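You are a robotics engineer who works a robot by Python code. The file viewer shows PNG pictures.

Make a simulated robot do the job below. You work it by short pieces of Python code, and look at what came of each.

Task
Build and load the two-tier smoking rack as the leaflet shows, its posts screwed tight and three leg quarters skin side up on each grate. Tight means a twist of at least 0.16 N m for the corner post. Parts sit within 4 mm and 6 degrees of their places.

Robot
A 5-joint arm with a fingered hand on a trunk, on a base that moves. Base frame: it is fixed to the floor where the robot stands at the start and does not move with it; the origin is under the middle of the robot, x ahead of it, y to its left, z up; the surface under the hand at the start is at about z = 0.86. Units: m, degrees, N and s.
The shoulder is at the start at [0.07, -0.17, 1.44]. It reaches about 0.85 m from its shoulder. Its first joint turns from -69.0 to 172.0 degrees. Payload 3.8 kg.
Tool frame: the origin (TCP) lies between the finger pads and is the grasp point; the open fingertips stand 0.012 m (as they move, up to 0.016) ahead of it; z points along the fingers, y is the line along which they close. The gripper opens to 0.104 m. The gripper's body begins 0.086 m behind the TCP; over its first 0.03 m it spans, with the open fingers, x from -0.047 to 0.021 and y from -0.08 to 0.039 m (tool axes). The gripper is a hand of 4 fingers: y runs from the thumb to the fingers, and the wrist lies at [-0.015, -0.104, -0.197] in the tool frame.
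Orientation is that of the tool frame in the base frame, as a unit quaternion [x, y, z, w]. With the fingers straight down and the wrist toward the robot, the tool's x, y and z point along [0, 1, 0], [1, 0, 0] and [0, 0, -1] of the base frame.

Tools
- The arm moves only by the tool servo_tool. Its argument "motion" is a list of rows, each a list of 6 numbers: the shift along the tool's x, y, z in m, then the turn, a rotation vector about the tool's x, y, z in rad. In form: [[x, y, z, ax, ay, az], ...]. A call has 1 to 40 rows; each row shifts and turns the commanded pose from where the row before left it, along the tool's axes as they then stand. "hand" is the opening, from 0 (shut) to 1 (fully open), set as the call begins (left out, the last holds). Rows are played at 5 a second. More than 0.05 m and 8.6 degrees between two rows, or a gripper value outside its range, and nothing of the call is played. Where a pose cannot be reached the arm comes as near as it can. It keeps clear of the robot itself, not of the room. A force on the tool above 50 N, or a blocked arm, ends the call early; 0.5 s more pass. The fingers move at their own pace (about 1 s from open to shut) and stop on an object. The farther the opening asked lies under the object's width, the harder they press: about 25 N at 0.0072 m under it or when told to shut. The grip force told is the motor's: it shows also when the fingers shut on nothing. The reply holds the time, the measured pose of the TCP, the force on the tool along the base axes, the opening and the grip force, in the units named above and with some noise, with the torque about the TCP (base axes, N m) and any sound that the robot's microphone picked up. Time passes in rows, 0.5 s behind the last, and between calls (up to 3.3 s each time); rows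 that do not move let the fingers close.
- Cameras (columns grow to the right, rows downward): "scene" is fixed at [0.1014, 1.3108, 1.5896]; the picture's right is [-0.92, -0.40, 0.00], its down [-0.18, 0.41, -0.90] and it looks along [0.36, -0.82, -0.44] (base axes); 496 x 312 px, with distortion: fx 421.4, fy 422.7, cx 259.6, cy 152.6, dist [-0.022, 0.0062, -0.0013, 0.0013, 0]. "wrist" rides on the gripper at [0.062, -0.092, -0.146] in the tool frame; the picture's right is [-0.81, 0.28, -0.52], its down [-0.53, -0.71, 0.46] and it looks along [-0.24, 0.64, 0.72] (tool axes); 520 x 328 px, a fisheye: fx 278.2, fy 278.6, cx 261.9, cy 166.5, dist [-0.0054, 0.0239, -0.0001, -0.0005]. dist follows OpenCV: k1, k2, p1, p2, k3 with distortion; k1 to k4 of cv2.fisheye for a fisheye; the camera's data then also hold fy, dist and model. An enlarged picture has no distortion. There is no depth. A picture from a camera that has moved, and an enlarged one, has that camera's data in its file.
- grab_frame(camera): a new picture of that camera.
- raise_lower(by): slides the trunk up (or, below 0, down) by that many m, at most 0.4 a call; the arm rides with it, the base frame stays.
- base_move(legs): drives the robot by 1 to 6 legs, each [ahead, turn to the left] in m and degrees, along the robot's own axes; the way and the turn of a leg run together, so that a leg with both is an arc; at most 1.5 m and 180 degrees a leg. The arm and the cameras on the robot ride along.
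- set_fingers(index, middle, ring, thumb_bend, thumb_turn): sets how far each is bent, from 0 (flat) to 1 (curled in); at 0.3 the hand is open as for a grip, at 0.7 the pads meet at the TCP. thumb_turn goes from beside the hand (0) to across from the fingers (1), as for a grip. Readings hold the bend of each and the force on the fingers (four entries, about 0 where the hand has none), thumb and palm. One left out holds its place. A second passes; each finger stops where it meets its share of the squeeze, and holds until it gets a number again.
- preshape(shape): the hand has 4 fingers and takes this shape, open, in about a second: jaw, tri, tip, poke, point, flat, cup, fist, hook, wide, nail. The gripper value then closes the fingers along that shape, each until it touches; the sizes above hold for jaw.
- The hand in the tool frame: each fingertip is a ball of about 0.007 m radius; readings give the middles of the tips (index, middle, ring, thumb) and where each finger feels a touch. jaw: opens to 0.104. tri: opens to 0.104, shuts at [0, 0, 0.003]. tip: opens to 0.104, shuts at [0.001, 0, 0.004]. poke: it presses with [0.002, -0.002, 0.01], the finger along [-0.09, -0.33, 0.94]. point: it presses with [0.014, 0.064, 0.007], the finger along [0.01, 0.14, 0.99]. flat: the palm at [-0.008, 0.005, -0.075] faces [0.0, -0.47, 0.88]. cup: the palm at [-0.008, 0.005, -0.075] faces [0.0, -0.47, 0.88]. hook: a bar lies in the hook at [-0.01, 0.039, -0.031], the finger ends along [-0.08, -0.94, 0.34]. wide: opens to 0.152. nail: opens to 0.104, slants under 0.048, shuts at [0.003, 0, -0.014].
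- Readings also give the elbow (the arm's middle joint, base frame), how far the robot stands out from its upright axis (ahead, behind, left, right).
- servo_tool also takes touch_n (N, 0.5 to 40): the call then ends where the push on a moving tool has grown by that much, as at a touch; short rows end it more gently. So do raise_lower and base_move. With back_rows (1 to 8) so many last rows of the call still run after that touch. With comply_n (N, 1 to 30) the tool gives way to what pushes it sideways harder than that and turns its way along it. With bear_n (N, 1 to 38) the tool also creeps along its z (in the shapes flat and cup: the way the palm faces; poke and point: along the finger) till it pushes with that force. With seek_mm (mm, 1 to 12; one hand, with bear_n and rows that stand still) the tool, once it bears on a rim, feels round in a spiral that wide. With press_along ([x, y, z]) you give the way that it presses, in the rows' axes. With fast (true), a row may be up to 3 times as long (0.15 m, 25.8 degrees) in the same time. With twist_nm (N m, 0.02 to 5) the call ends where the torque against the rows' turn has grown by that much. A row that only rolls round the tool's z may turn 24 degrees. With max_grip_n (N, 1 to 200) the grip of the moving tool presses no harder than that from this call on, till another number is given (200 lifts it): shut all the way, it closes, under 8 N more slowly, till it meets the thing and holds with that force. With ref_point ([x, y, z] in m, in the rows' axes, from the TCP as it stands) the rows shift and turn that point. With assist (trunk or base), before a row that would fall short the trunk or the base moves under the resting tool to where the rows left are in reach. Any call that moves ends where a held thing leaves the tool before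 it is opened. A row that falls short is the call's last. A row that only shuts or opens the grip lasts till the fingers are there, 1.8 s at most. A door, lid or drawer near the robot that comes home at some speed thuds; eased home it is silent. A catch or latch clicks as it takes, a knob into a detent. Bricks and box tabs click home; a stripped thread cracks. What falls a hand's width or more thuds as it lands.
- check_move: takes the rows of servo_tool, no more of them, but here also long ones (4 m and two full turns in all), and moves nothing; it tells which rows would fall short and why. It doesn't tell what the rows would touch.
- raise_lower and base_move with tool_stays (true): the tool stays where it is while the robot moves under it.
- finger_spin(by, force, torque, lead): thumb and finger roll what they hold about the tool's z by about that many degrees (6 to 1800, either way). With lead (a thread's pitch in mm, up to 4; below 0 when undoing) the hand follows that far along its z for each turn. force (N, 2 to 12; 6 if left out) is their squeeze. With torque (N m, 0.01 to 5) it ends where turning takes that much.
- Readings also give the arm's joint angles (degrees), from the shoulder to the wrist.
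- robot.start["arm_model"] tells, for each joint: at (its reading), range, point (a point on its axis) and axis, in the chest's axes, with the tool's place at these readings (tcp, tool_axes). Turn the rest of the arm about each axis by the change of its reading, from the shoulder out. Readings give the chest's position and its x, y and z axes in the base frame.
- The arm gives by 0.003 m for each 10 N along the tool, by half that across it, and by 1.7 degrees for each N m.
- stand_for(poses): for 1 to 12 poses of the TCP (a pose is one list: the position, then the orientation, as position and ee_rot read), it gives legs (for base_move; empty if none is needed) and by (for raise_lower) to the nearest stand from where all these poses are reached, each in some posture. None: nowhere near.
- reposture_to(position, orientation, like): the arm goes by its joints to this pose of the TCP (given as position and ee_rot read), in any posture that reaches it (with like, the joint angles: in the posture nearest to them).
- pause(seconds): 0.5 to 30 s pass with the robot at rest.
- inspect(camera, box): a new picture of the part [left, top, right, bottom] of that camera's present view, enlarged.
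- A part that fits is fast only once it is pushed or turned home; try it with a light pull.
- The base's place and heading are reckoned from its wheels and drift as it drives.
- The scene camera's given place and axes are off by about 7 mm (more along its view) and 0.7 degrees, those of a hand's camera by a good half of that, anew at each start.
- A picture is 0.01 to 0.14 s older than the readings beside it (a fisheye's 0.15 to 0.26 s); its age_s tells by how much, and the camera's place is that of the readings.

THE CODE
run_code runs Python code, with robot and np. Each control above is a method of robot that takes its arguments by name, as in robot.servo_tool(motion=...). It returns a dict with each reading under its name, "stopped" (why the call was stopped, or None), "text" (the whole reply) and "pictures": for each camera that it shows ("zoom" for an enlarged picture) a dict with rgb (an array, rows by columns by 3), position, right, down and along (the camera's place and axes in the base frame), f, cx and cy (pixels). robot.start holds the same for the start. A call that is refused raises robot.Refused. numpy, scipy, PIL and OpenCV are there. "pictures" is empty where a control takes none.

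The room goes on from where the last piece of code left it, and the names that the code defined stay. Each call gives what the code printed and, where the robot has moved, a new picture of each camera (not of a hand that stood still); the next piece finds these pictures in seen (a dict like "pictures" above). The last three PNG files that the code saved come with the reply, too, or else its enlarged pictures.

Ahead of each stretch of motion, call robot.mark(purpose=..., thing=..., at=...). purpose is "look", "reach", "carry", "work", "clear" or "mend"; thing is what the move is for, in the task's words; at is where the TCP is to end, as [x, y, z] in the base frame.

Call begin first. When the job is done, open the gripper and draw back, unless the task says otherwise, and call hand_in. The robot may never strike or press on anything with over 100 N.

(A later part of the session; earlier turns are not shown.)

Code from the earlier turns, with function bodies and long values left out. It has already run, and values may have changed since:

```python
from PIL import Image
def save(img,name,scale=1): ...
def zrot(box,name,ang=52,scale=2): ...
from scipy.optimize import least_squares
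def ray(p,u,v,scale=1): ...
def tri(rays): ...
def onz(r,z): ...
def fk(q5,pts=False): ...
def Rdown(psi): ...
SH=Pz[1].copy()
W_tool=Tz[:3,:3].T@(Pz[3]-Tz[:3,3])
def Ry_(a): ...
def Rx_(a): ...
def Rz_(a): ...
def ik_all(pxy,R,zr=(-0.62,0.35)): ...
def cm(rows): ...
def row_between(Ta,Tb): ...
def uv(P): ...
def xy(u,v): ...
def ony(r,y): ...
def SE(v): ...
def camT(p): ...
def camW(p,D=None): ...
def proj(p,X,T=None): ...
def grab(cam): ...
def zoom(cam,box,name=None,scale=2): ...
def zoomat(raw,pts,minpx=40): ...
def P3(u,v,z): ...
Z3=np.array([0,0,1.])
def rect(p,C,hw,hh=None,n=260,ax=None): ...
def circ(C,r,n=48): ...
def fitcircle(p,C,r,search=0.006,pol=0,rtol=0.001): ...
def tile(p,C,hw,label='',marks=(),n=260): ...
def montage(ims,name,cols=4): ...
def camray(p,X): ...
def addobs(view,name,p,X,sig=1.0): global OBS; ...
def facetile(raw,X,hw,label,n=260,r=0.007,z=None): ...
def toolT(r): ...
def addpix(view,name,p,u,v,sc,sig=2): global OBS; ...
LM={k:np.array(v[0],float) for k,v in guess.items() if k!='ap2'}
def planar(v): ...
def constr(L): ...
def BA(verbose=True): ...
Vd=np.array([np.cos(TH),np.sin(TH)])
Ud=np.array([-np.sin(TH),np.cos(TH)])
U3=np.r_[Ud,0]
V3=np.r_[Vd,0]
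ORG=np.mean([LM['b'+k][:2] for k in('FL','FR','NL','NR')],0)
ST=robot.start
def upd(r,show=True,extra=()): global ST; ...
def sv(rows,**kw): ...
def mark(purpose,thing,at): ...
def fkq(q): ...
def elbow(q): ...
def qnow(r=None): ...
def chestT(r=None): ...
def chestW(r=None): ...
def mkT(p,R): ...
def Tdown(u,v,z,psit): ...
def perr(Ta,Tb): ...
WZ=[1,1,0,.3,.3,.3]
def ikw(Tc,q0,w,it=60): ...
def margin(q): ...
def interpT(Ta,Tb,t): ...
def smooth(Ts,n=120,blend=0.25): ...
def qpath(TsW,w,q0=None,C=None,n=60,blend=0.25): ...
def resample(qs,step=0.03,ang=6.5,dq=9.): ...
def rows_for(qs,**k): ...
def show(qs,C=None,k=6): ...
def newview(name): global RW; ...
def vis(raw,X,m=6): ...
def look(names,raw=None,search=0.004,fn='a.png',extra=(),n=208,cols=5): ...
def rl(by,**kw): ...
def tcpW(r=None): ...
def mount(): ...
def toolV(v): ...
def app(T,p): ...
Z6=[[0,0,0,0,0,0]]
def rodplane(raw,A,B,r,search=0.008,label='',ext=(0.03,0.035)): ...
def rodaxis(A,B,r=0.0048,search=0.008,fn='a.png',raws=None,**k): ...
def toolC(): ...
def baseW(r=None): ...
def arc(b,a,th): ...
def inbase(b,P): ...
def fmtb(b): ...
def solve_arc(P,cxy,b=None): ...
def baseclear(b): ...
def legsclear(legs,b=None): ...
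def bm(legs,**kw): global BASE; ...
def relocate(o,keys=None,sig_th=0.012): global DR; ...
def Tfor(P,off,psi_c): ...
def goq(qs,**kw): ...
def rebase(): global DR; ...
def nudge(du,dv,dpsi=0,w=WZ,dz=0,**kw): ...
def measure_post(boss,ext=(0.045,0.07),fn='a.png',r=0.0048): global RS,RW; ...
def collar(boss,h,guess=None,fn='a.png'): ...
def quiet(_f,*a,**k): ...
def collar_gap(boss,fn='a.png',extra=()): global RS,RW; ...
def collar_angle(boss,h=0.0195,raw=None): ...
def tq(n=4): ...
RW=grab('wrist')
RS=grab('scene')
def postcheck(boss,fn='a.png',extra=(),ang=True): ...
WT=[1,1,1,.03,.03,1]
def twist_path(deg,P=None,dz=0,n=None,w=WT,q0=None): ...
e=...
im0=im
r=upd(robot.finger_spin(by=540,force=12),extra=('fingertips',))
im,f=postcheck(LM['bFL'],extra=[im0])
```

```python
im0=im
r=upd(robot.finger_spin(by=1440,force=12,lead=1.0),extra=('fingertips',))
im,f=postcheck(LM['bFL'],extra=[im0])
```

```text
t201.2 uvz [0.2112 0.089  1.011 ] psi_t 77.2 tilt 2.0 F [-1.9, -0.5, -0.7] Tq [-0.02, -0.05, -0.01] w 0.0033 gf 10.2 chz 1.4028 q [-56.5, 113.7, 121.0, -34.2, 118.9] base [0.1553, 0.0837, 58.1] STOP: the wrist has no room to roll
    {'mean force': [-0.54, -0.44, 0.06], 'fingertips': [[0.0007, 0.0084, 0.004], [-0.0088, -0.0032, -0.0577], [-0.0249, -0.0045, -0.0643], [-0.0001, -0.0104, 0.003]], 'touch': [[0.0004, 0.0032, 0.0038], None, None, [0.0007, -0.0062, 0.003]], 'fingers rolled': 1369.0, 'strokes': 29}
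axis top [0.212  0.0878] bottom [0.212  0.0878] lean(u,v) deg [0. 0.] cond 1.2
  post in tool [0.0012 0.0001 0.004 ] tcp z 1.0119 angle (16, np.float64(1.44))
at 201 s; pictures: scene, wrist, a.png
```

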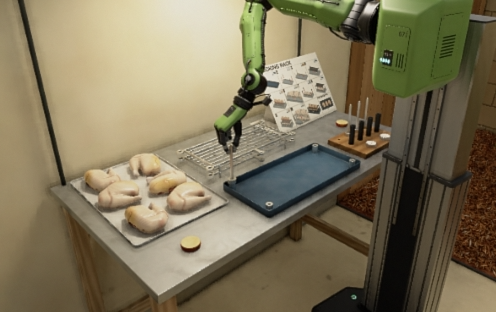

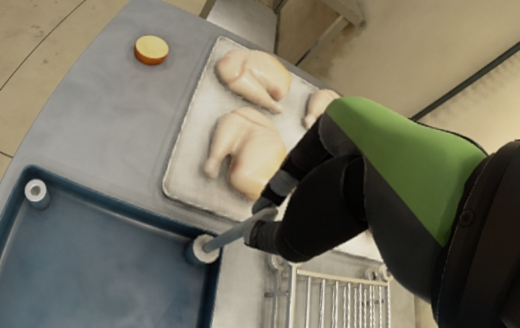

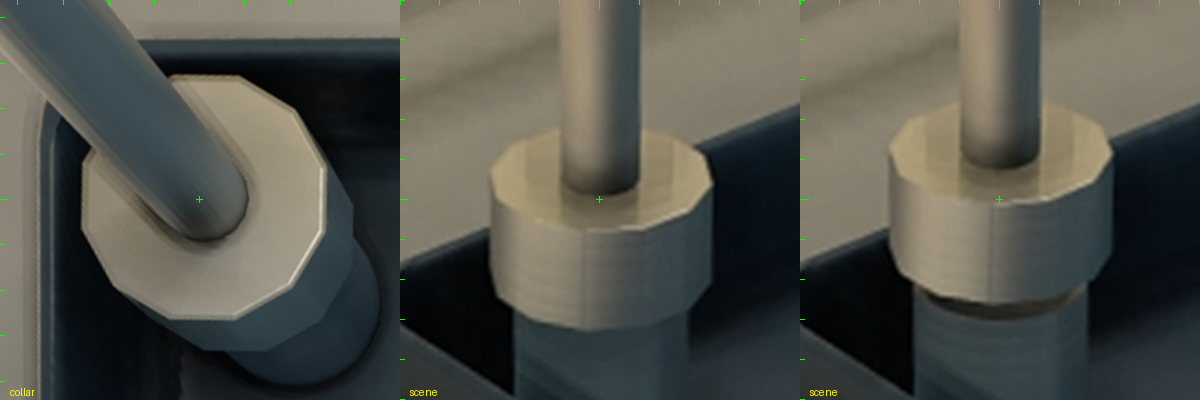

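```python
def Rtilt(psi,al=25,be=0):
    # al: about tool y so that world-up leans to tool +x
    return Rdown(psi)@Ry_(np.radians(al))@Rx_(np.radians(be))
print(Rtilt(0).T@Z3)
print(inbase(baseW(),LM['bFL']))
for cxy in ((0.395,-0.372),(0.35,-0.33),(0.43,-0.30),(0.45,-0.40),(0.40,-0.45),(0.5,-0.3)):
    print(cxy)
    for psi in range(-45,76,15):
        s=ik_all(cxy,Rtilt(psi),zr=(-0.6,-0.15))
        if s: print('  ',psi,[(round(z,3),np.round(q).astype(int).tolist()) for z,q in s])
```

```text
[ 0.4226  0.     -0.9063]
[ 0.4002 -0.3618]
(0.395, -0.372)
   -45 [(-0.381, [-47, 87, 126, -47, 137])]
   -30 [(-0.403, [-46, 84, 117, -28, 122])]
   -15 [(-0.405, [-48, 88, 110, -10, 115])]
   0 [(-0.394, [-49, 94, 104, 6, 110])]
   15 [(-0.373, [-50, 101, 98, 21, 105])]
   30 [(-0.346, [-50, 108, 93, 36, 99])]
   45 [(-0.315, [-51, 115, 88, 49, 93])]
   60 [(-0.287, [-53, 122, 83, 61, 86])]
   75 [(-0.272, [-56, 129, 79, 71, 77])]
(0.35, -0.33)
   -30 [(-0.428, [-46, 69, 124, -34, 107])]
   -15 [(-0.427, [-49, 78, 118, -18, 105])]
   0 [(-0.42, [-52, 86, 113, -3, 102])]
   15 [(-0.405, [-53, 95, 108, 11, 98])]
   30 [(-0.386, [-54, 103, 103, 25, 93])]
   45 [(-0.365, [-55, 111, 99, 37, 88])]
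   60 [(-0.345, [-57, 119, 95, 47, 81])]
   75 [(-0.334, [-60, 127, 92, 56, 73])]
(0.43, -0.3)
   -30 [(-0.322, [-47, 109, 132, -42, 148])]
   -15 [(-0.334, [-45, 104, 124, -24, 132])]
   0 [(-0.334, [-44, 106, 117, -7, 122])]
   15 [(-0.318, [-44, 110, 110, 10, 116])]
   30 [(-0.287, [-43, 116, 104, 27, 110])]
   45 [(-0.24, [-40, 123, 99, 44, 106])]
(0.45, -0.4)
   -45 [(-0.359, [-51, 106, 118, -39, 156])]
   -30 [(-0.364, [-46, 99, 111, -21, 137])]
   -15 [(-0.36, [-46, 100, 104, -4, 127])]
   0 [(-0.343, [-45, 103, 97, 14, 120])]
   15 [(-0.311, [-45, 108, 90, 31, 114])]
   30 [(-0.265, [-44, 115, 83, 48, 108])]
   45 [(-0.201, [-42, 122, 76, 66, 104])]
(0.4, -0.45)
   -45 [(-0.419, [-46, 82, 108, -29, 132])]
   -30 [(-0.423, [-46, 84, 101, -11, 122])]
   -15 [(-0.412, [-48, 88, 94, 5, 115])]
   0 [(-0.389, [-49, 94, 88, 22, 110])]
   15 [(-0.359, [-50, 100, 82, 37, 105])]
   30 [(-0.322, [-51, 107, 76, 52, 99])]
   45 [(-0.283, [-52, 114, 70, 66, 92])]
   60 [(-0.25, [-55, 121, 64, 79, 84])]
   75 [(-0.24, [-60, 127, 59, 88, 73])]
(0.5, -0.3)
   -45 [(-0.347, [-63, 145, 122, -50, -165])]
   -30 [(-0.288, [-47, 129, 123, -34, 168])]
   -15 [(-0.271, [-41, 122, 118, -16, 150])]
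   0 [(-0.25, [-38, 121, 111, 2, 139])]
   15 [(-0.205, [-34, 124, 103, 22, 132])]
at 201 s; pictures: none, as the robot has not moved
```

```python
def angles(T):
    """psi (heading of tool y), beta (tool y above level), alpha (roll about tool y) in the frame of T"""
    y=T[:3,1];psi=np.degrees(np.arctan2(y[1],y[0]));be=np.degrees(np.arcsin(y[2]));al=np.degrees(np.arctan2(T[2,0],-T[2,2]))
    return np.array([psi,be,al])
PIN=np.array([0.0008,0,0.0035])
def ikp(p,psi,al,q0,w=(1,1,1,.3,.05,.02),pin=PIN,be=0):
    def f(q):
        T=fkq(q);a=angles(T);d=np.radians([(a[0]-psi+180)%360-180,a[1]-be,a[2]-al])
        return np.r_[app(T,pin)-p,d]*w
    s=least_squares(f,q0,x_scale=10,xtol=1e-12,ftol=1e-14,gtol=1e-14);return s.x
cxy=inbase(baseW(),LM['bFL'])
for zr in (-0.392,-0.398):
    q=np.array([-49,94,104,6,110.])
    for psi in range(15,-46,-10):
        q=ikp(np.r_[cxy,zr],psi,26,q);T=fkq(q);print(zr,psi,np.round(1e3*(app(T,PIN)-np.r_[cxy,zr]),1),angles(T).round(1),q.round())
```

```text
-0.392 15 [-1.  -0.3  1.1] [15.  -0.2 14.4] [-51. 103. 106.   5. 100.]
-0.392 5 [-0.5 -0.1  0.6] [ 5.   0.2 20.5] [-49.  98. 106.   3. 107.]
-0.392 -5 [ 0.2  0.1 -0.2] [-5.  -0.2 27.8] [-48.  92. 106.   3. 114.]
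-0.392 -15 [ 1.5  0.4 -1.6] [-14.9  -2.1  35.9] [-46.  86. 105.   3. 121.]
-0.392 -25 [ 0.5  0.4 -0.6] [-25.    0.4  19.8] [-48.  93. 120. -31. 124.]
-0.392 -35 [ 0.  0. -0.] [-35.   -0.   25.5] [-46.  85. 122. -35. 128.]
-0.392 -45 [-0.2 -0.1  0.1] [-45.    0.4  30. ] [-42.  75. 124. -43. 126.]
-0.398 15 [-1.8 -0.7  2.2] [15.  -0.9 10.7] [-52. 104. 108.  -0.  99.]
-0.398 5 [-1.4 -0.5  1.7] [ 5.   0.1 16.2] [-50.  99. 109.  -3. 105.]
-0.398 -5 [-0.6 -0.2  0.7] [-5.   0.5 22.9] [-48.  93. 109.  -4. 111.]
-0.398 -15 [ 1.   0.4 -1.1] [-15.   -0.8  25.5] [-48.  91. 112. -11. 118.]
-0.398 -25 [ 0.2  0.1 -0.2] [-25.   -0.1  24. ] [-47.  88. 117. -25. 122.]
-0.398 -35 [-0.1 -0.1  0.1] [-35.    0.2  27.8] [-44.  81. 120. -32. 124.]
-0.398 -45 [-0.2 -0.1  0.1] [-45.    0.6  30.8] [-41.  72. 123. -41. 123.]
at 201 s; pictures: none, as the robot has not moved
```

```python
def postxy(): return f(0.9)[:2]
PFL=f(0.9).copy()
def tilt_path(P,zr,psi1,al1,q0=None,n=14,pin=PIN,w=(1,1,1,.3,.05,.02)):
    q=qnow() if q0 is None else q0;T=fkq(q);a0=angles(T);p0=app(T,pin);p1=np.r_[app(np.linalg.inv(chestW()),np.r_[P[:2],0.9])[:2],zr];qs=[q]
    for t in np.linspace(0,1,n+1)[1:]:
        q=ikp(p0+(p1-p0)*t,a0[0]+(psi1-a0[0])*t,a0[2]+(al1-a0[2])*t,q,pin=pin,be=a0[1]*(1-t),w=w);qs.append(q)
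    T=fkq(q);print('  end err mm',np.round(1e3*(app(T,pin)-p1),1),'angles',angles(T).round(1),q.round(),'margin %.0f'%min(map(margin,qs)))
    return np.array(qs)
def armoff():
    """camera-based tool position minus the joint model's (world)"""
    return toolC()[:3,3]-(chestW()@fkq(qnow()))[:3,3]
print(armoff())
z=zoomat(RW,circ(LM['bFL']-0.03*U3,0.04));zs=zoomat(RS,circ(LM['bFL']-0.03*U3,0.04))
ims=[tile(p_,np.r_[LM['bFL'][:2],0.888]-0.04*U3+0.01*V3,0.025,'z.888',n=400) for p_ in (z,zs)];montage(ims,'a.png')
qs=tilt_path(PFL-armoff(),-0.398,-10,26,w=(1,1,1,.3,.1,.1))
r=goq(qs,hand=0.45,max_grip_n=22,tail=Z6);print(r['fingertips'])
```

```text
[ 0.0004 -0.0012  0.0013]
  end err mm [-0.2 -0.1  0.2] angles [-10.    0.1  26. ] [-47.  91. 109.  -5. 115.] margin 10
t202.9 uvz [0.2108 0.0909 1.0092] psi_t 73.3 tilt 25.9 F [0.2, -0.1, 1.1] Tq [-0.01, -0.01, 0.03] w 0.0466 gf 0.1 chz 1.4033 q [-47.3, 90.5, 109.2, -5.4, 114.4] base [0.1553, 0.0837, 58.1]  
    {"joints allow a turn about the tool's z of": [10.0, 0.0]}
[[-0.0001, 0.0302, 0.0036], [-0.0094, -0.0042, -0.0471], [-0.0254, -0.0069, -0.0556], [-0.0004, -0.0323, 0.0025]]
at 203 s; pictures: scene, wrist, a.png
```

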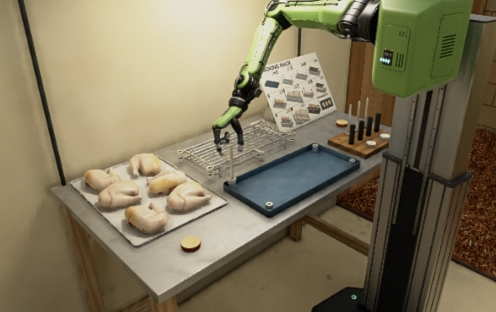

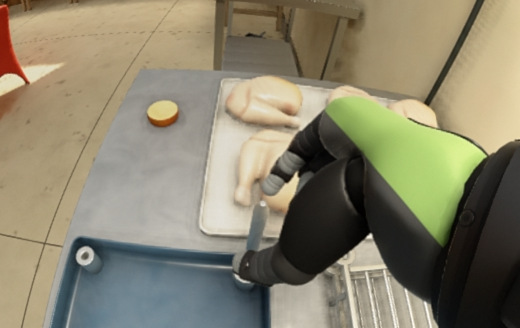

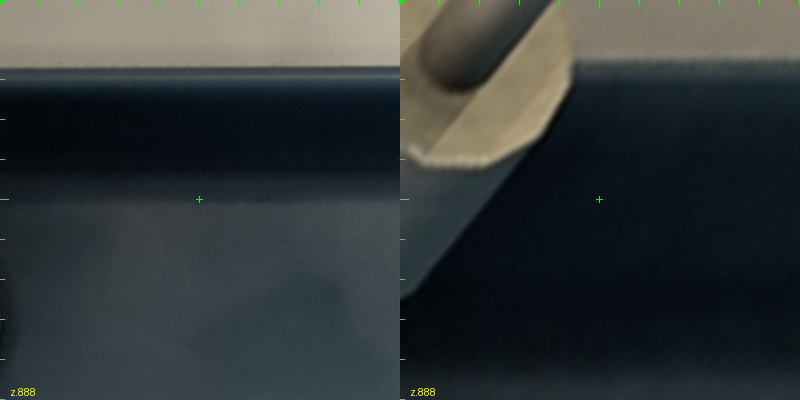

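```python
RW=grab('wrist');RS=grab('scene');TT=toolC()
f=rodaxis(LM['bFL']+[0,0,0.12],LM['bFL']+[0,0,0.06],ext=(0.02,0.02),search=0.006,fn=None)
pin=app(TT,PIN);print('pinch - post mm',1e3*(uv(pin)-uv(f(pin[2]))),pin[2], 1e3*(uv(pin)-uv(PFL)))
r=rl(0.9025-pin[2],touch_n=4);r=upd(robot.pause(seconds=0.5),show=False);print(r.get('touch'))
RW=grab('wrist');RS=grab('scene');TT=toolC();print(app(TT,PIN)[2])
im2,_=facetile(RS,LM['bFL']+[0,0,0.05],0.1,'scene',n=520,r=0);z=zoom('wrist',[200,160,330,290]);montage([Image.fromarray(z['rgb']),im2],'a.png')
```

```text
axis top [0.2119 0.0879] bottom [0.2119 0.0879] lean(u,v) deg [0. 0.] cond 1.6
pinch - post mm [-0.611  -0.7884] 1.0065293364835486 [-0.7028 -0.6723]
t209.9 uvz [0.212  0.0897 0.9048] psi_t 73.3 tilt 25.7 F [-0.1, 0.4, -0.4] Tq [0.01, -0.04, 0.0] w 0.0466 gf 0.0 chz 1.2992 q [-47.3, 90.6, 109.3, -5.5, 114.5] base [0.1553, 0.0837, 58.1]  
None
0.9033926981261083
at 210 s; pictures: scene, wrist, a.png
```

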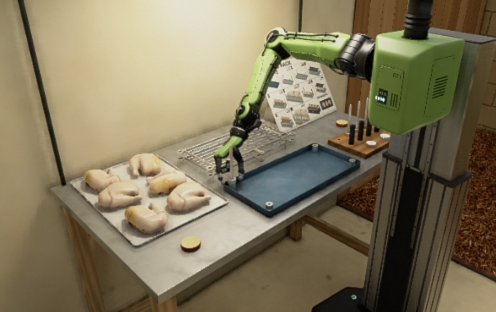

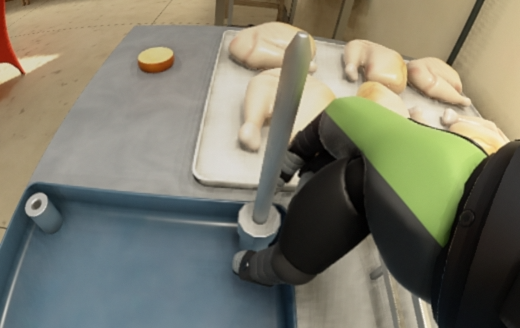

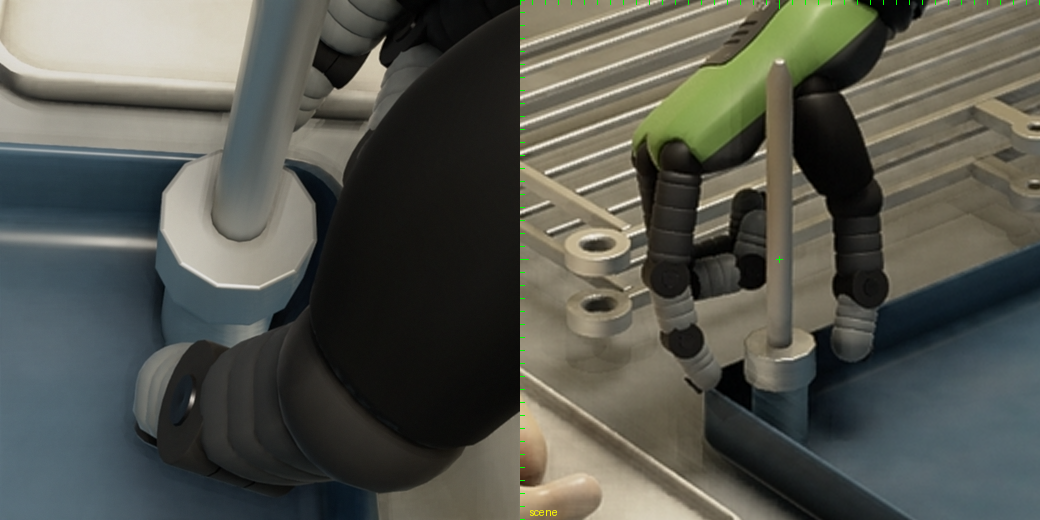

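```python
r=sv(Z6*3,hand=0,max_grip_n=22);print(r['fingertips'][0],r['fingertips'][3],r['finger forces']);base=tq(3);print(base)
def cangle():
    global RW
    RW=grab('wrist');return collar_angle(CUR,h=0.0145)
CUR=LM['bFL'];print(cangle())
PC=app(fkq(qnow()),PIN)
def stroke(dpsi,al=26,w=(1,1,1,.3,.05,.02)):
    q=qnow();a0=angles(fkq(q));p0=app(fkq(q),PIN);qs=[q];n=max(2,int(abs(dpsi)/2.5))
    for t in np.linspace(0,1,n+1)[1:]:
        q=ikp(p0+(PC-p0)*t,a0[0]+dpsi*t,a0[2]+(al-a0[2])*t,q,w=w);qs.append(q)
    T=fkq(q);print('  end err mm',np.round(1e3*(app(T,PIN)-PC),1),'angles',angles(T).round(1));return np.array(qs)
for i in range(2):
    r=goq(stroke(-8),ang=2.5,tail=Z6*2,twist_nm=0.25);print(r['fingertips'][0],r['fingertips'][3],r['finger forces'],tq(3),cangle())
    if r['stopped']: break
```

```text
t212.5 uvz [0.2119 0.0896 0.9043] psi_t 73.1 tilt 25.7 F [-1.0, 0.2, 0.3] Tq [0.03, 0.01, -0.05] w 0.0201 gf 21.9 chz 1.2992 q [-47.3, 90.4, 109.3, -5.5, 114.3] base [0.1553, 0.0837, 58.1]  
    {'mean force': [0.07, 0.51, 0.06], 'touch': [[-0.0001, 0.0127, 0.0048], None, None, [-0.0007, -0.0157, 0.0035]], "joints allow a turn about the tool's z of": [10.0, 0.0]}
[0.0002, 0.0161, 0.0037] [-0.0009, -0.0199, 0.0026] [21.0, 0.0, 0.0, 0.1, 20.6, 0.0]
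[-0.58    0.9067 -0.1833  0.0067 -0.0233 -0.0067]
(16, np.float64(1.39))
  end err mm [ 0.6  0.3 -0.7] angles [-17.9  -0.3  23. ]
t215.7 uvz [0.2122 0.0877 0.9047] psi_t 65.3 tilt 23.3 F [-0.6, -3.6, 4.8] Tq [-0.05, 0.06, 0.09] w 0.0198 gf 21.9 chz 1.2972 q [-48.1, 92.0, 114.3, -17.3, 120.4] base [0.1553, 0.0837, 58.1]  
    {'mean force': [-0.06, -1.15, 4.64], 'touch': [[0.0, 0.0118, 0.004], None, None, [-0.0023, -0.0147, 0.0023]], "joints allow a turn about the tool's z of": [20.0, -20.0]}
[0.0002, 0.0161, 0.0037] [-0.0013, -0.0201, 0.0036] [21.1, 0.0, 0.1, 0.1, 23.3, 0.1] [-0.2267 -2.42    5.0367 -0.0067  0.0467  0.1   ] (18, np.float64(1.47))
  end err mm [ 0.1  0.1 -0.1] angles [-25.6  -0.1  24.6]
t218.7 uvz [0.2112 0.0898 0.9051] psi_t 57.4 tilt 24.7 F [-0.7, 1.0, 1.4] Tq [0.01, -0.02, 0.24] w 0.0198 gf 21.4 chz 1.3002 q [-46.6, 87.2, 117.3, -25.0, 122.0] base [0.1553, 0.0837, 58.1]  
    {'mean force': [-0.6, 1.02, 2.23], 'touch': [[-0.0005, 0.013, 0.004], None, None, [0.0, -0.0148, 0.0032]], "joints allow a turn about the tool's z of": [0.0, 0.0]}
[0.0002, 0.0161, 0.0037] [-0.0015, -0.0197, 0.0042] [22.4, 0.1, 0.0, 0.0, 22.2, 0.1] [-0.88    1.5067  0.8167  0.0467 -0.02    0.2133] (26, np.float64(1.4))
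at 220 s; pictures: scene, wrist, 388_zoom.png, 394_zoom.png, 400_zoom.png
```

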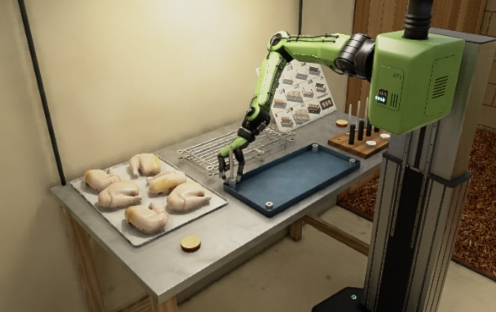

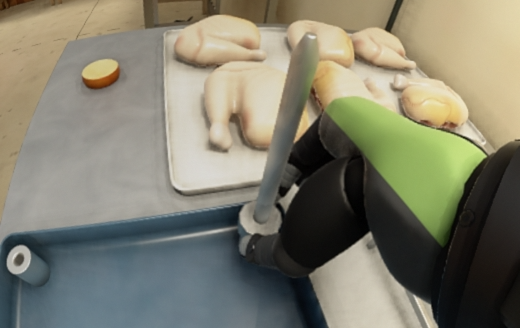

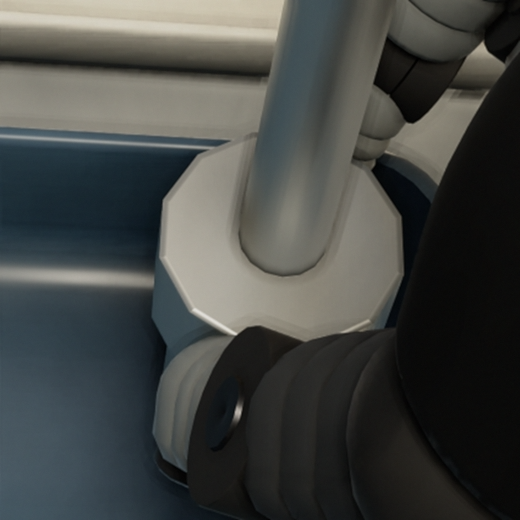

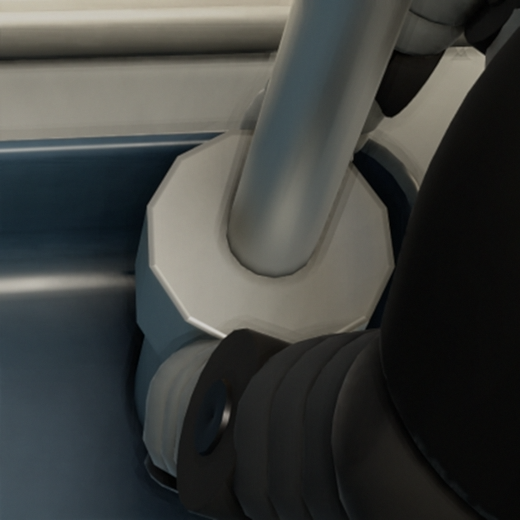

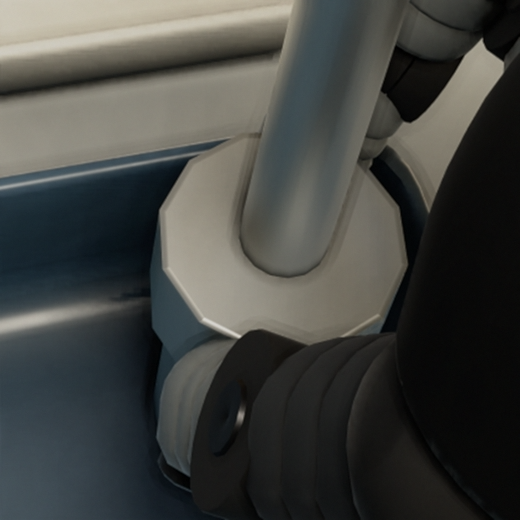

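```python
r=goq(stroke(-2.2),ang=1.2,tail=Z6*2,twist_nm=0.06);print(tq(4),cangle())
mark('clear','corner post',LM['bFL']+[0,0,0.2])
r=sv(Z6*2,hand=0.45);r=upd(robot.pause(seconds=0.5),show=False);print(cangle())
newview('w7');o=look(['bNL','ap1'],fn='a.png')
RS=grab('scene')
for k in ('bNL','bNR','bFR'):
    z=zoomat(RS,circ(LM[k],0.02));print(k,1e3*(uv(fitcircle(z,LM[k],0.011,pol=1)[0])-uv(LM[k])))
```

```text
end err mm [ 0.1  0.  -0.1] angles [-27.8  -0.   25.4]
t221.5 uvz [0.211  0.0899 0.9051] psi_t 55.7 tilt 25.4 F [0.0, 1.8, 0.5] Tq [0.05, -0.05, 0.17] w 0.0198 gf 21.7 chz 1.3002 q [-46.3, 86.4, 117.8, -26.3, 123.2] base [0.1553, 0.0837, 58.1]  
    {'mean force': [-1.26, 2.46, 0.16], 'touch': [[0.0008, 0.0135, 0.005], None, None, [0.0003, -0.0152, 0.0032]], "joints allow a turn about the tool's z of": [0.0, 0.0]}
[-0.555   1.5075  0.11    0.0375 -0.0375  0.2   ] (28, np.float64(1.35))
t225.2 uvz [0.211  0.0902 0.9044] psi_t 55.1 tilt 25.5 F [0.2, 0.7, 0.6] Tq [-0.03, -0.03, 0.05] w 0.0466 gf 0.0 chz 1.3002 q [-46.3, 86.3, 118.0, -26.8, 123.4] base [0.1553, 0.0837, 58.1]  
    {'mean force': [-0.25, 0.18, -0.26], "joints allow a turn about the tool's z of": [0.0, 0.0]}
(28, np.float64(1.33))
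bNL d(u,v) mm [0.1 1.3] r 11.0 sc 1.22
ap1 d(u,v) mm [2.  2.3] r 26.1 sc 0.52
bNL [ 0.4959 -1.0518]
bNR [0.4204 0.3178]
bFR [1.1065 0.1967]
at 226 s; pictures: scene, wrist, a.png
```

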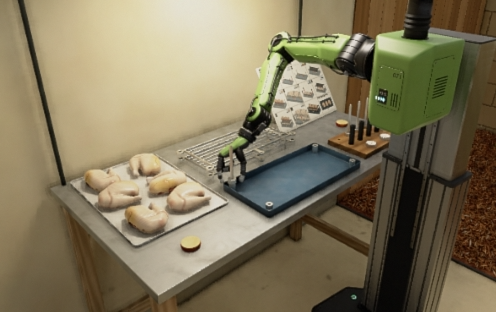

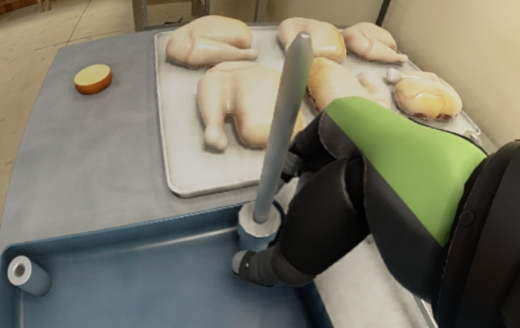

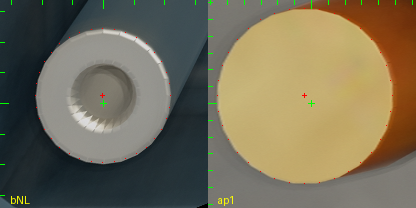

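```python
relocate(o,['bNL'])
for k in ('p3','p4','sp3','sp4'):
    a,b=LM[k[:-1]+'1'],LM[k[:-1]+'2'];LM[k]=a+(b-a)/np.linalg.norm(b-a)*0.06*(int(k[-1])-1)
CYL={k:(*uv(LM[k]),0.006,1.019) for k in('p2','p3','p4')}
CYL.update({k:(*uv(LM[k]),0.011,0.964) for k in('sp1','sp2','sp3','sp4')})
CYL.update({k:(*uv(LM[k]),0.021,0.898) for k in('th1','th2')})
CYL.update({k:(*uv(LM[k]),0.011,0.896) for k in('bNL','bNR','bFR')});CYL['PFL']=(*uv(LM['bFL']),0.006,1.031)
BOX={'grates':(-0.21,0.25,0.14,0.39,0.919),'meat':(0.28,0.62,0.01,0.48,0.935),'leaflet':(-0.65,-0.225,0.27,0.45,1.16),'wall':(-2,2,0.53,1,3),'tray':(-0.24,0.24,-0.115,0.115,0.889),'board':(-0.56,-0.305,-0.082,0.106,0.883),'table':(-0.66,0.64,-0.14,0.53,0.864)}
def boxpts(lo,hi,d=0.015):
    g=[np.linspace(a,b,max(2,int((b-a)/d)+1)) for a,b in zip(lo,hi)];P=np.stack(np.meshgrid(*g),-1).reshape(-1,3)
    return P[np.any((P==np.array(lo))|(P==np.array(hi)),1)]
HAND=np.vstack([boxpts([-.047,-.068,-.129],[.024,.074,.011]),boxpts([.04,-.115,-.17],[.085,-.07,-.125])])
HELD=np.zeros((0,3))
POSTPTS=np.vstack([[[0,0,z] for z in np.arange(0,0.126,0.01)],[[.014*np.cos(t),.014*np.sin(t),z] for t in np.arange(0,6.3,.5) for z in(0.1,0.115)],[[0,0,.127]]])
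def clear_pts(P,skip=()):
    Q=np.c_[(P[:,:2]-ORG)@Ud,(P[:,:2]-ORG)@Vd,P[:,2]];best={}
    for k,(u,v,r,z) in CYL.items():
        if k not in skip: best[k]=np.hypot(np.maximum(0,np.hypot(Q[:,0]-u,Q[:,1]-v)-r),np.maximum(0,Q[:,2]-z)).min()
    for k,(u0,u1,v0,v1,z) in BOX.items():
        if k not in skip: best[k]=np.sqrt(np.maximum(0,np.maximum(u0-Q[:,0],Q[:,0]-u1))**2+np.maximum(0,np.maximum(v0-Q[:,1],Q[:,1]-v1))**2+np.maximum(0,Q[:,2]-z)**2).min()
    return best
CHESTPTS=boxpts([-0.06,-0.12,-0.165],[0.135,0.12,0.0],0.04)
def chest_of(b,z): T=planar([b[0],b[1],b[2]]);T[2,3]=z;return T
def sweep(states,held=None,skip=()):
    held=HELD if held is None else held;res={}
    for C,q in states:
        Tc=fkq(q);T=C@Tc;E=elbow(q);W=app(Tc,W_tool)
        arm=np.array([app(C,a+(b-a)*t) for a,b in((SH,E),(E,W),(W,app(Tc,[-.012,-.03,-.11]))) for t in np.linspace(0,1,8)])
        for nm,P,r in(('hand',HAND@T[:3,:3].T+T[:3,3],0),('held',held@T[:3,:3].T+T[:3,3],0),('arm',arm,0.05),('chest',CHESTPTS@C[:3,:3].T+C[:3,3],0)):
            if len(P):
                for k,d in clear_pts(P,skip).items(): res[nm,k]=min(res.get((nm,k),9),d-r)
    s=sorted(res.items(),key=lambda a:a[1])[:4];print('  clearance',[(a,b,round(float(d),3)) for (a,b),d in s]);return s[0][1]
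def sweep_legs(legs,z=None,q=None,b=None,**k):
    b=baseW() if b is None else b;q=qnow() if q is None else q;z=ST['chest position'][2] if z is None else z;S=[];b0=b
    for a,th in legs:
        S+=[(chest_of(arc(b,a*t,th*t),z),q) for t in np.linspace(0,1,30)];b=arc(b,a,th)
    print('  legs',np.round(legs,3).tolist(),'->',fmtb(b),'base/column clear',legsclear(legs,b0)[0]);sweep(S,**k);return b
def sweep_q(qs,C=None,**k):
    C=chestW() if C is None else C;return sweep([(C,q) for q in qs[::max(1,len(qs)//30)]],**k)
leg,b,e=solve_arc(LM['p2'],(0.41,-0.35));b=sweep_legs([leg],z=1.485)
for k in ('bNL','bNR','bFR'):
    l2,b2,e=solve_arc(LM[k],(0.40,-0.365),b);print(k);sweep_legs([l2],z=1.485,b=b,q=ik_all((0.41,-0.35),Rdown(20),(-.5,-.2))[0][1],held=POSTPTS,skip=('p2',))
```

```text
reloc shift mm [-1.2  0.4] deg 0.00 res mm [0. 0.]
  legs [[-0.321, -40.093]] -> uv [-0.4234 -0.4628] head_t 43.0 base/column clear [0.0481 0.0596]
  clearance [('hand', 'leaflet', 0.029), ('hand', 'PFL', 0.041), ('hand', 'p2', 0.042), ('hand', 'p3', 0.042)]
bNL
  legs [[0.209, 54.844]] -> uv [-0.2343 -0.3956] head_t 97.8 base/column clear [0.0512 0.0989]
  clearance [('held', 'p3', 0.041), ('held', 'sp2', 0.044), ('held', 'sp1', 0.052), ('held', 'sp3', 0.066)]
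bNR
  legs [[-0.125, 35.915]] -> uv [-0.5308 -0.5224] head_t 78.9 base/column clear [0.06   0.2579]
  clearance [('held', 'sp1', 0.021), ('held', 'sp2', 0.04), ('held', 'p3', 0.041), ('held', 'sp3', 0.066)]
bFR
  legs [[0.06, 17.541]] -> uv [-0.3767 -0.426 ] head_t 60.5 base/column clear [0.0527 0.1913]
  clearance [('held', 'p3', 0.041), ('held', 'sp2', 0.044), ('held', 'sp1', 0.051), ('held', 'sp3', 0.066)]
at 226 s; pictures: none, as the robot has not moved
```

```python
r=rl(1.485-ST['chest position'][2])
mark('reach','corner post',LM['p2']+[0,0,0.06])
leg,b,e=solve_arc(LM['p2'],(0.41,-0.35))
r=bm([leg]);r=upd(robot.pause(seconds=0.5),show=False)
newview('w8');o=look(['bFR','bNR','sp1','sp2','th1','gNR'],search=0.02,fn='a.png',cols=6,n=170)
```

```text
t228.3 uvz [0.2115 0.0901 1.088 ] psi_t 55.1 tilt 25.5 F [0.2, -0.3, 0.1] Tq [-0.01, -0.01, 0.0] w 0.0467 gf 0.0 chz 1.4842 q [-46.4, 86.2, 118.0, -26.8, 123.3] base [0.1553, 0.0837, 58.1]  
t231.1 uvz [-0.4158  0.0751  1.0895] psi_t 15.1 tilt 25.6 F [0.3, -0.1, 0.3] Tq [0.01, -0.01, -0.02] w 0.0467 gf 0.0 chz 1.4839 q [-46.2, 86.0, 118.0, -26.8, 123.2] base [-0.0971, -0.1055, 18.4]  
uv [-0.425  -0.4666] head_t 43.2
bFR d(u,v) mm [ 3.8 -2.6] r 10.7 sc 1.24
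bNR d(u,v) mm [ 2.3 -3.3] r 10.9 sc 1.13
sp1 d(u,v) mm [ 2.1 -2.4] r 10.8 sc 1.15
sp2 d(u,v) mm [ 2.2 -1.8] r 10.8 sc 0.94
th1 out of view
gNR d(u,v) mm [ 3.7 -2.4] r 13.2 sc 0.88
at 232 s; pictures: scene, wrist, a.png
```

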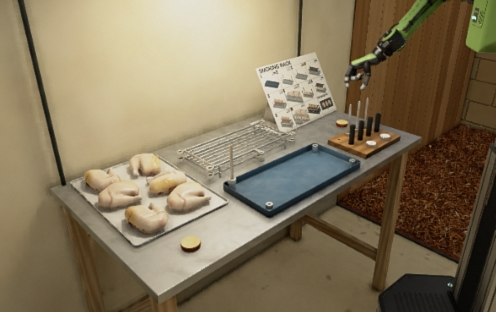

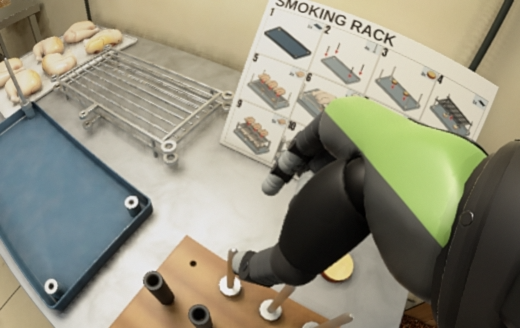

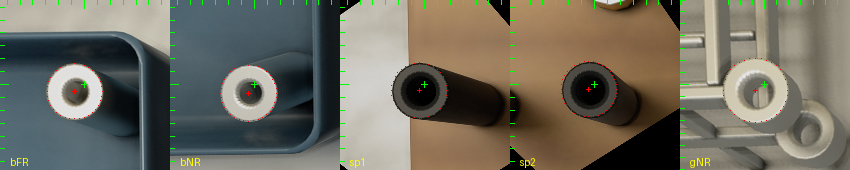

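```python
for k in ('sp1','sp2','gNR'): addobs('w8',k,*o[k])
keep={k:LM.pop(k) for k in ('p3','p4','sp3','sp4')}
relocate(o,['sp1','sp2','gNR']);sd=BA();rebase()
for k in ('p3','p4','sp3','sp4'):
    a,b=LM[k[:-1]+'1'],LM[k[:-1]+'2'];LM[k]=a+(b-a)/np.linalg.norm(b-a)*0.06*(int(k[-1])-1)
def fit_tray(pts):
    """pts: corner name -> xy; rigid fit of the 420x176 rectangle"""
    m={'FL':(.21,.088),'NL':(.21,-.088),'FR':(-.21,.088),'NR':(-.21,-.088)}
    def at(x,k): c,s=np.cos(x[2]),np.sin(x[2]);u,v=m[k];return xy(x[0]+c*u+s*v,x[1]-s*u+c*v)
    s=least_squares(lambda x:np.concatenate([at(x,k)-p[:2] for k,p in pts]),np.zeros(3));x=s.x
    print('tray centre uv mm',np.round(x[:2]*1e3,1),'yaw %.2f'%np.degrees(x[2]),'res',np.round(s.fun*1e3,1))
    for k in m: LM['b'+k]=np.r_[at(x,k),LM['b'+k][2]]
    return x
o=quiet(look,['bFR','bNR'],fn=None);RS=grab('scene')
pts=[(k[1:],o[k][1]) for k in o]+[(k[1:],fitcircle(zoomat(RS,circ(LM[k],0.02)),LM[k],0.011,pol=1)[0]) for k in('bNL','bNR','bFR')]
TRAY=fit_tray(pts)
LEAF={}
LEAF['all']=zoom('wrist',[215,0,505,170]);LEAF[3]=zoom('wrist',[370,45,440,115]);LEAF[4]=zoom('wrist',[425,75,490,140]);LEAF[5]=zoom('wrist',[240,58,305,115])
montage([Image.fromarray(LEAF[k]['rgb']) for k in(3,4,5)],'b.png')
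```

```text
reloc shift mm [ 1.  -3.3] deg -0.29 res mm [-0.4 -0.1 -0.1 -0.1  0.6  0.2]
cost 25.081415314992523 wrist [-0.0005 -0.0026  0.0016 -0.0043  0.0044 -0.0083] +- [0.0007 0.0007 0.0009 0.0016 0.0018 0.002 ] 
scene [-0.0025 -0.0018 -0.0045  0.0026 -0.0021 -0.0006] +- [0.0039 0.0021 0.004  0.0012 0.0023 0.0015]
big []
tray centre uv mm [ 2.7 -0. ] yaw 0.28 res [-0.3  0.1  0.3 -0.3 -0.  -0.1 -0.   0.2 -0.   0.1]
at 232 s; pictures: b.png
```

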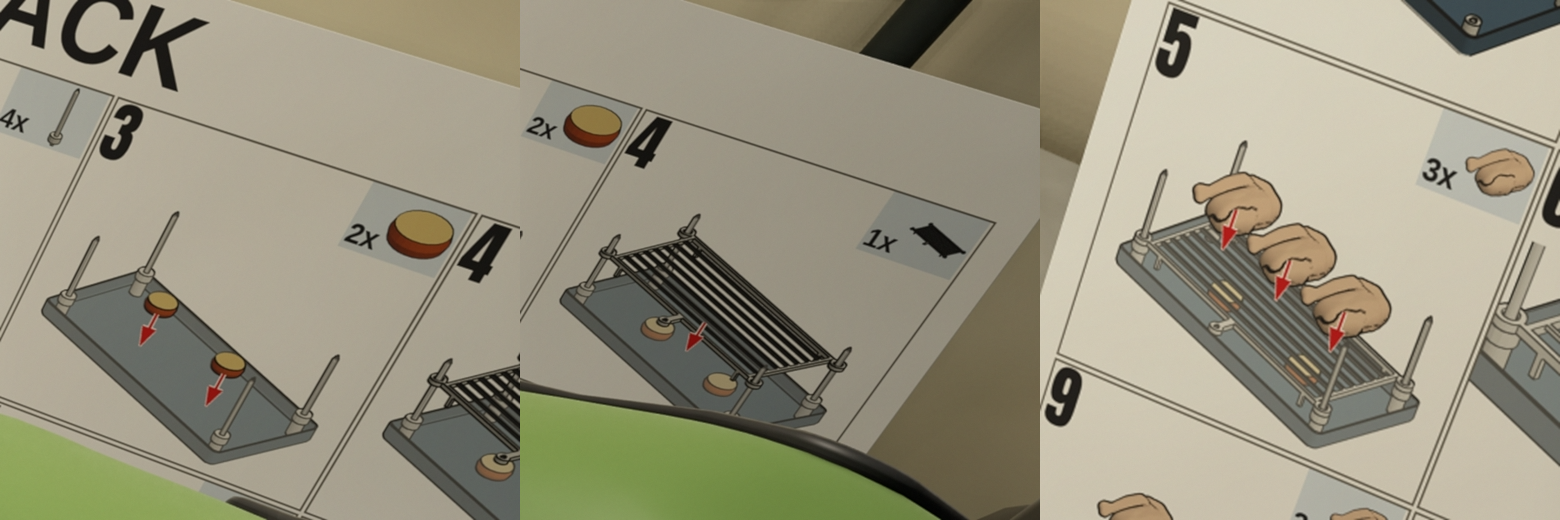

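```python
def goto_pin(P,psi_c,al=0,zr=None,pin=PIN,n=16,**kw):
    """bring the pinch point over P (world, camera-based) at chest yaw psi_c; height follows the joints"""
    Pc=app(np.linalg.inv(chestW()),np.r_[(np.array(P)-armoff())[:2],0.9]);R=Rtilt(psi_c,al)
    qs=qpath([chestW()@mkT(Pc-R@pin,R)],WZ,n=n);return qs
qs=goto_pin(LM['p2'],20);show(qs,k=4);sweep_q(qs)
r=goq(qs,hand=0.3,tail=Z6*2)
def pincheck(Ptop,L=0.075,r=0.0048,fn=None,pin=PIN):
    global RW,RS
    RW=grab('wrist');RS=grab('scene');TT=toolC()
    f=rodaxis(Ptop-[0,0,0.02],Ptop-[0,0,0.02+L],ext=(0.03,0.03),search=0.005,fn=fn,r=r)
    p=app(TT,pin);d=f(Ptop[2]-0.025)-p;print('  post - pinch: uv mm',np.round([1e3*d@U3,1e3*d@V3],1),'tool mm',np.round(1e3*TT[:3,:3].T@d,1),'pin z %.4f'%p[2]);return d
d=pincheck(LM['p2'],fn='a.png');o=look(['sp1','sp2','bFR','bNR'],fn=None)
```

```text
uvz [-0.416   0.0777  1.091 ] psi_t 15 tilt 26 [-46.  86. 118. -27. 123.]
  uvz [-0.4101  0.0775  1.097 ] psi_t 31 tilt 17 [-47.  93. 117. -21. 113.]
  uvz [-0.4042  0.0773  1.1028] psi_t 47 tilt 9 [-49. 101. 116. -17. 103.]
  uvz [-0.3982  0.0772  1.1074] psi_t 63 tilt 0 [-51. 109. 116. -13.  93.]
  clearance [('hand', 'p3', 0.042), ('hand', 'p2', 0.059), ('hand', 'p4', 0.068), ('hand', 'leaflet', 0.096)]
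t234.6 uvz [-0.3992  0.0761  1.1035] psi_t 62.5 tilt 0.0 F [-0.6, -0.2, 0.4] Tq [-0.05, -0.02, -0.02] w 0.0297 gf 0.1 chz 1.4857 q [-50.6, 108.6, 116.0, -13.6, 93.0] base [-0.097, -0.1055, 18.3]  
    {'mean force': [-0.29, 0.19, -0.22], "joints allow a turn about the tool's z of": [0.0, 0.0]}
axis top [-0.3983  0.0745] bottom [-0.3983  0.0745] lean(u,v) deg [0. 0.] cond 1.1
  post - pinch: uv mm [-0.1 -1.4] tool mm [  1.3  -0.7 111.4] pin z 1.1038
sp1 d(u,v) mm [3.6 0.8] r 10.8 sc 1.14
sp2 d(u,v) mm [3.3 0.8] r 10.8 sc 0.98
bFR d(u,v) mm [3.7 1.3] r 10.8 sc 1.07
bNR d(u,v) mm [3.8 0.1] r 11.0 sc 0.99
at 235 s; pictures: scene, wrist, a.png
```

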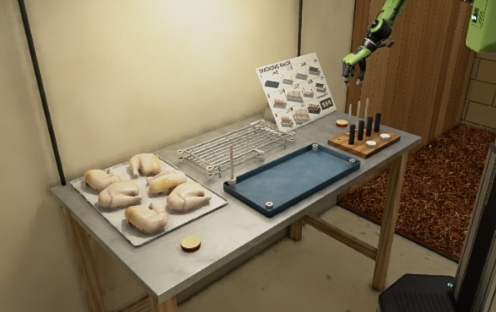

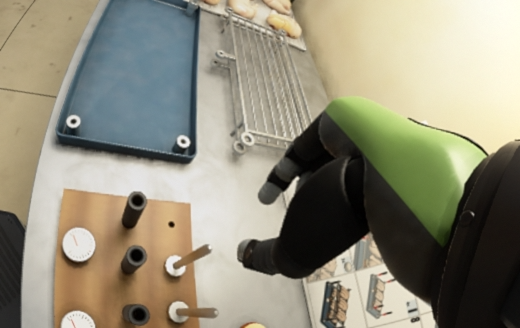

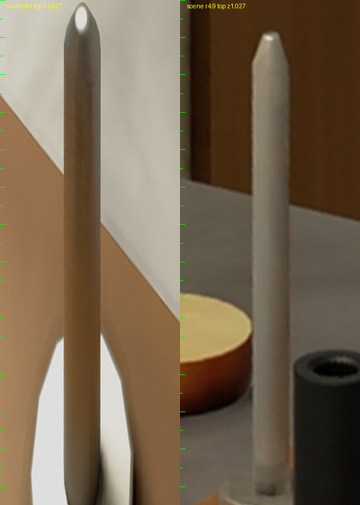

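```python
def settle(s=0.5): return upd(robot.pause(seconds=s),show=False)
settle();RW=grab('wrist');o=look(['sp1','sp2','bFR','bNR','th1'],fn=None,search=0.006);print(armoff())
```

```text
sp1 d(u,v) mm [2.3 1.2] r 10.8 sc 1.15
sp2 d(u,v) mm [2.1 1.3] r 10.8 sc 1.00
bFR d(u,v) mm [1.9 1.5] r 10.8 sc 1.07
bNR d(u,v) mm [2.1 0.7] r 10.9 sc 0.98
th1 d(u,v) mm [1.8 1.4] r 20.4 sc 1.10
[-0.0006 -0.0008 -0.0001]
at 235 s; pictures: scene, wrist, 455_zoom.png, 456_zoom.png, 457_zoom.png
```

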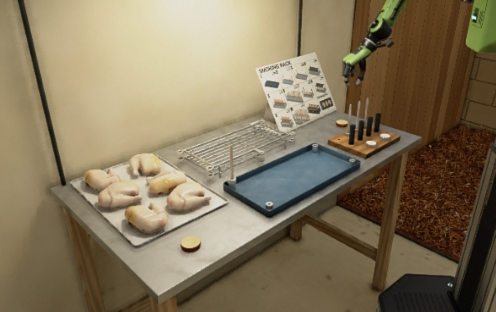

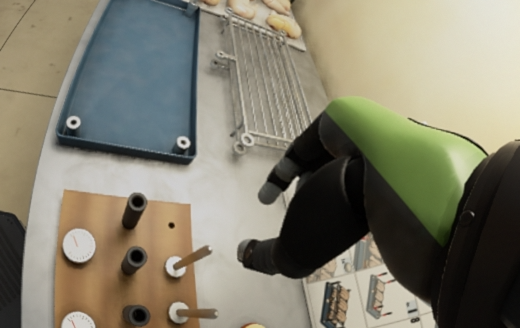

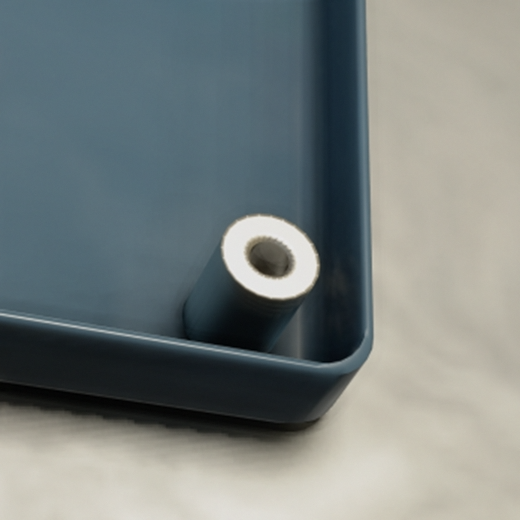

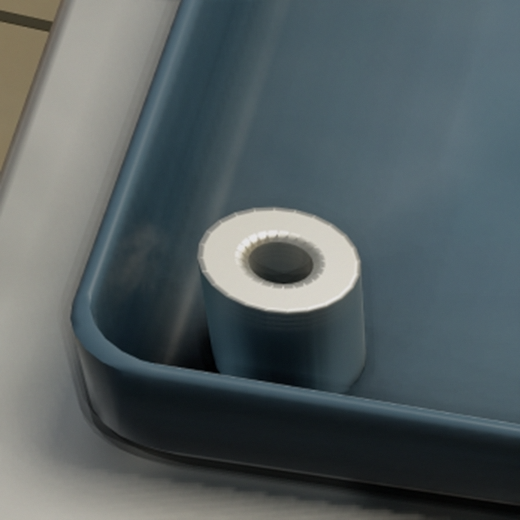

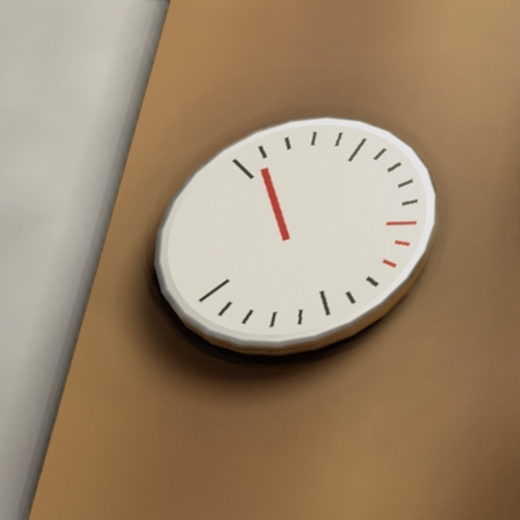

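```python
def blank(): Image.new('RGB',(8,8)).save('z.png')
relocate(o,['sp1','sp2','bFR','bNR','th1'])
d=pincheck(LM['p2'])
if np.hypot(*d[:2])>0.001: r=nudge(d@U3,d@V3,step=0.002)
r=rl(0.9975-tcpW()[2,3]);settle()
RW=grab('wrist');o=quiet(look,['sp1','bFR','bNR','th1'],fn=None,search=0.006);relocate(o);d=pincheck(LM['p2']-[0,0,0.02],L=0.055,fn='a.png')
```

```text
reloc shift mm [-1.9 -1.4] deg -0.05 res mm [ 0.1  0.2  0.   0.1  0.2 -0.3 -0.3  0.3  0.  -0.3]
axis top [-0.4003  0.0758] bottom [-0.4003  0.0758] lean(u,v) deg [0. 0.] cond 1.1
  post - pinch: uv mm [0.1 1. ] tool mm [ -0.7   0.6 111.4] pin z 1.1038
t235.6 uvz [-0.4014  0.0772  1.106 ] psi_t 62.5 tilt 0.0 F [0.5, -0.3, 0.1] Tq [-0.02, 0.0, 0.02] w 0.0297 gf 0.0 chz 1.4857 q [-50.6, 108.9, 115.8, -13.5, 93.3] base [-0.0972, -0.1055, 18.3]  
    {"joints allow a turn about the tool's z of": [0.0, 0.0]}
t237.4 uvz [-0.3995  0.0756  0.9986] psi_t 62.5 tilt 0.2 F [0.1, -0.7, 0.3] Tq [0.02, 0.01, 0.0] w 0.0297 gf 0.1 chz 1.3747 q [-50.5, 109.0, 115.9, -13.5, 93.3] base [-0.0973, -0.1056, 18.3]  
reloc shift mm [-0.   1.1] deg 0.04 res mm [-0.   0.1  0.1 -0.3 -0.2  0.4  0.1 -0.2]
axis top [-0.4003  0.0758] bottom [-0.4003  0.0758] lean(u,v) deg [0. 0.] cond 1.1
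  post - pinch: uv mm [-0.7 -0. ] tool mm [-0.3 -0.6 22.3] pin z 0.9947
at 238 s; pictures: scene, wrist, a.png
```

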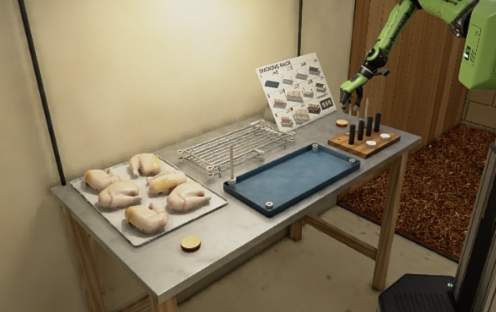

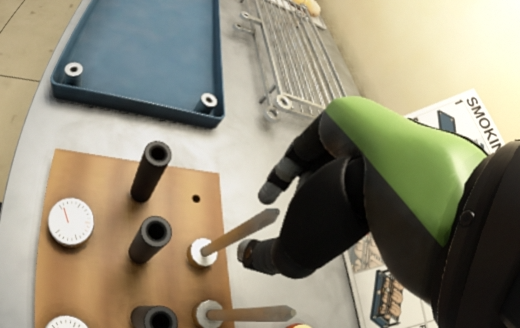

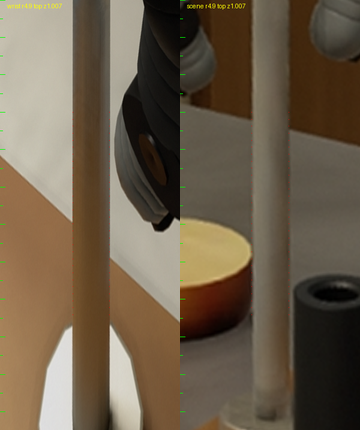

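```python
r=sv(Z6*3,hand=0.05,max_grip_n=12);print(r['fingertips'][0],r['fingertips'][3],r['finger forces'])
ok=min(r['finger forces'][0],r['finger forces'][4])>6
if ok:
    mark('carry','corner post',LM['bNL']+[0,0,0.12])
    r=rl(1.484-ST['chest position'][2]);settle();print(r['fingertips'][0],r['fingertips'][3],r['finger forces'])
    f=measure_post(LM['p2'],ext=(0.045,0.045))
```

```text
t239.4 uvz [-0.3988  0.0753  0.9969] psi_t 62.5 tilt 0.2 F [-0.1, -0.8, -0.5] Tq [0.04, -0.02, 0.05] w 0.0079 gf 10.6 chz 1.3747 q [-50.5, 108.8, 115.9, -13.5, 93.2] base [-0.0973, -0.1056, 18.3]  
    {'mean force': [0.07, 0.07, 0.16], 'touch': [[0.001, 0.0046, 0.0034], None, None, [0.0007, -0.0061, 0.0019]], "joints allow a turn about the tool's z of": [10.0, -10.0]}
[0.0013, 0.0085, 0.0034] [0.0, -0.0112, 0.002] [10.0, 0.0, 0.0, 0.0, 9.8, 0.1]
t241.2 uvz [-0.401   0.0759  1.1061] psi_t 62.5 tilt 0.0 F [0.0, -0.1, -0.8] Tq [0.0, -0.02, 0.02] w 0.0073 gf 7.4 chz 1.4836 q [-50.6, 108.7, 115.7, -13.4, 93.1] base [-0.0973, -0.1056, 18.3]  
    {'touch': [[0.0011, 0.0038, 0.004], None, None, [0.002, -0.0052, 0.0025]]}
[0.0012, 0.0084, 0.0048] [0.0024, -0.0102, 0.0027] [6.8, 0.0, 0.0, 0.0, 6.7, 0.0]
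axis top [-0.398   0.0746] bottom [-0.4004  0.0736] lean(u,v) deg [2.07 0.84] cond 1.1
TCP off boss mm [ 0.9 -0.4] z 1.1073
  tool [0.0012 0.001  0.004 ] off boss mm [ 2.4 -1. ]
  tool [ 0.0008 -0.0037  0.125 ] off boss mm [-2.  -2.8]
at 242 s; pictures: scene, wrist, a.png
```

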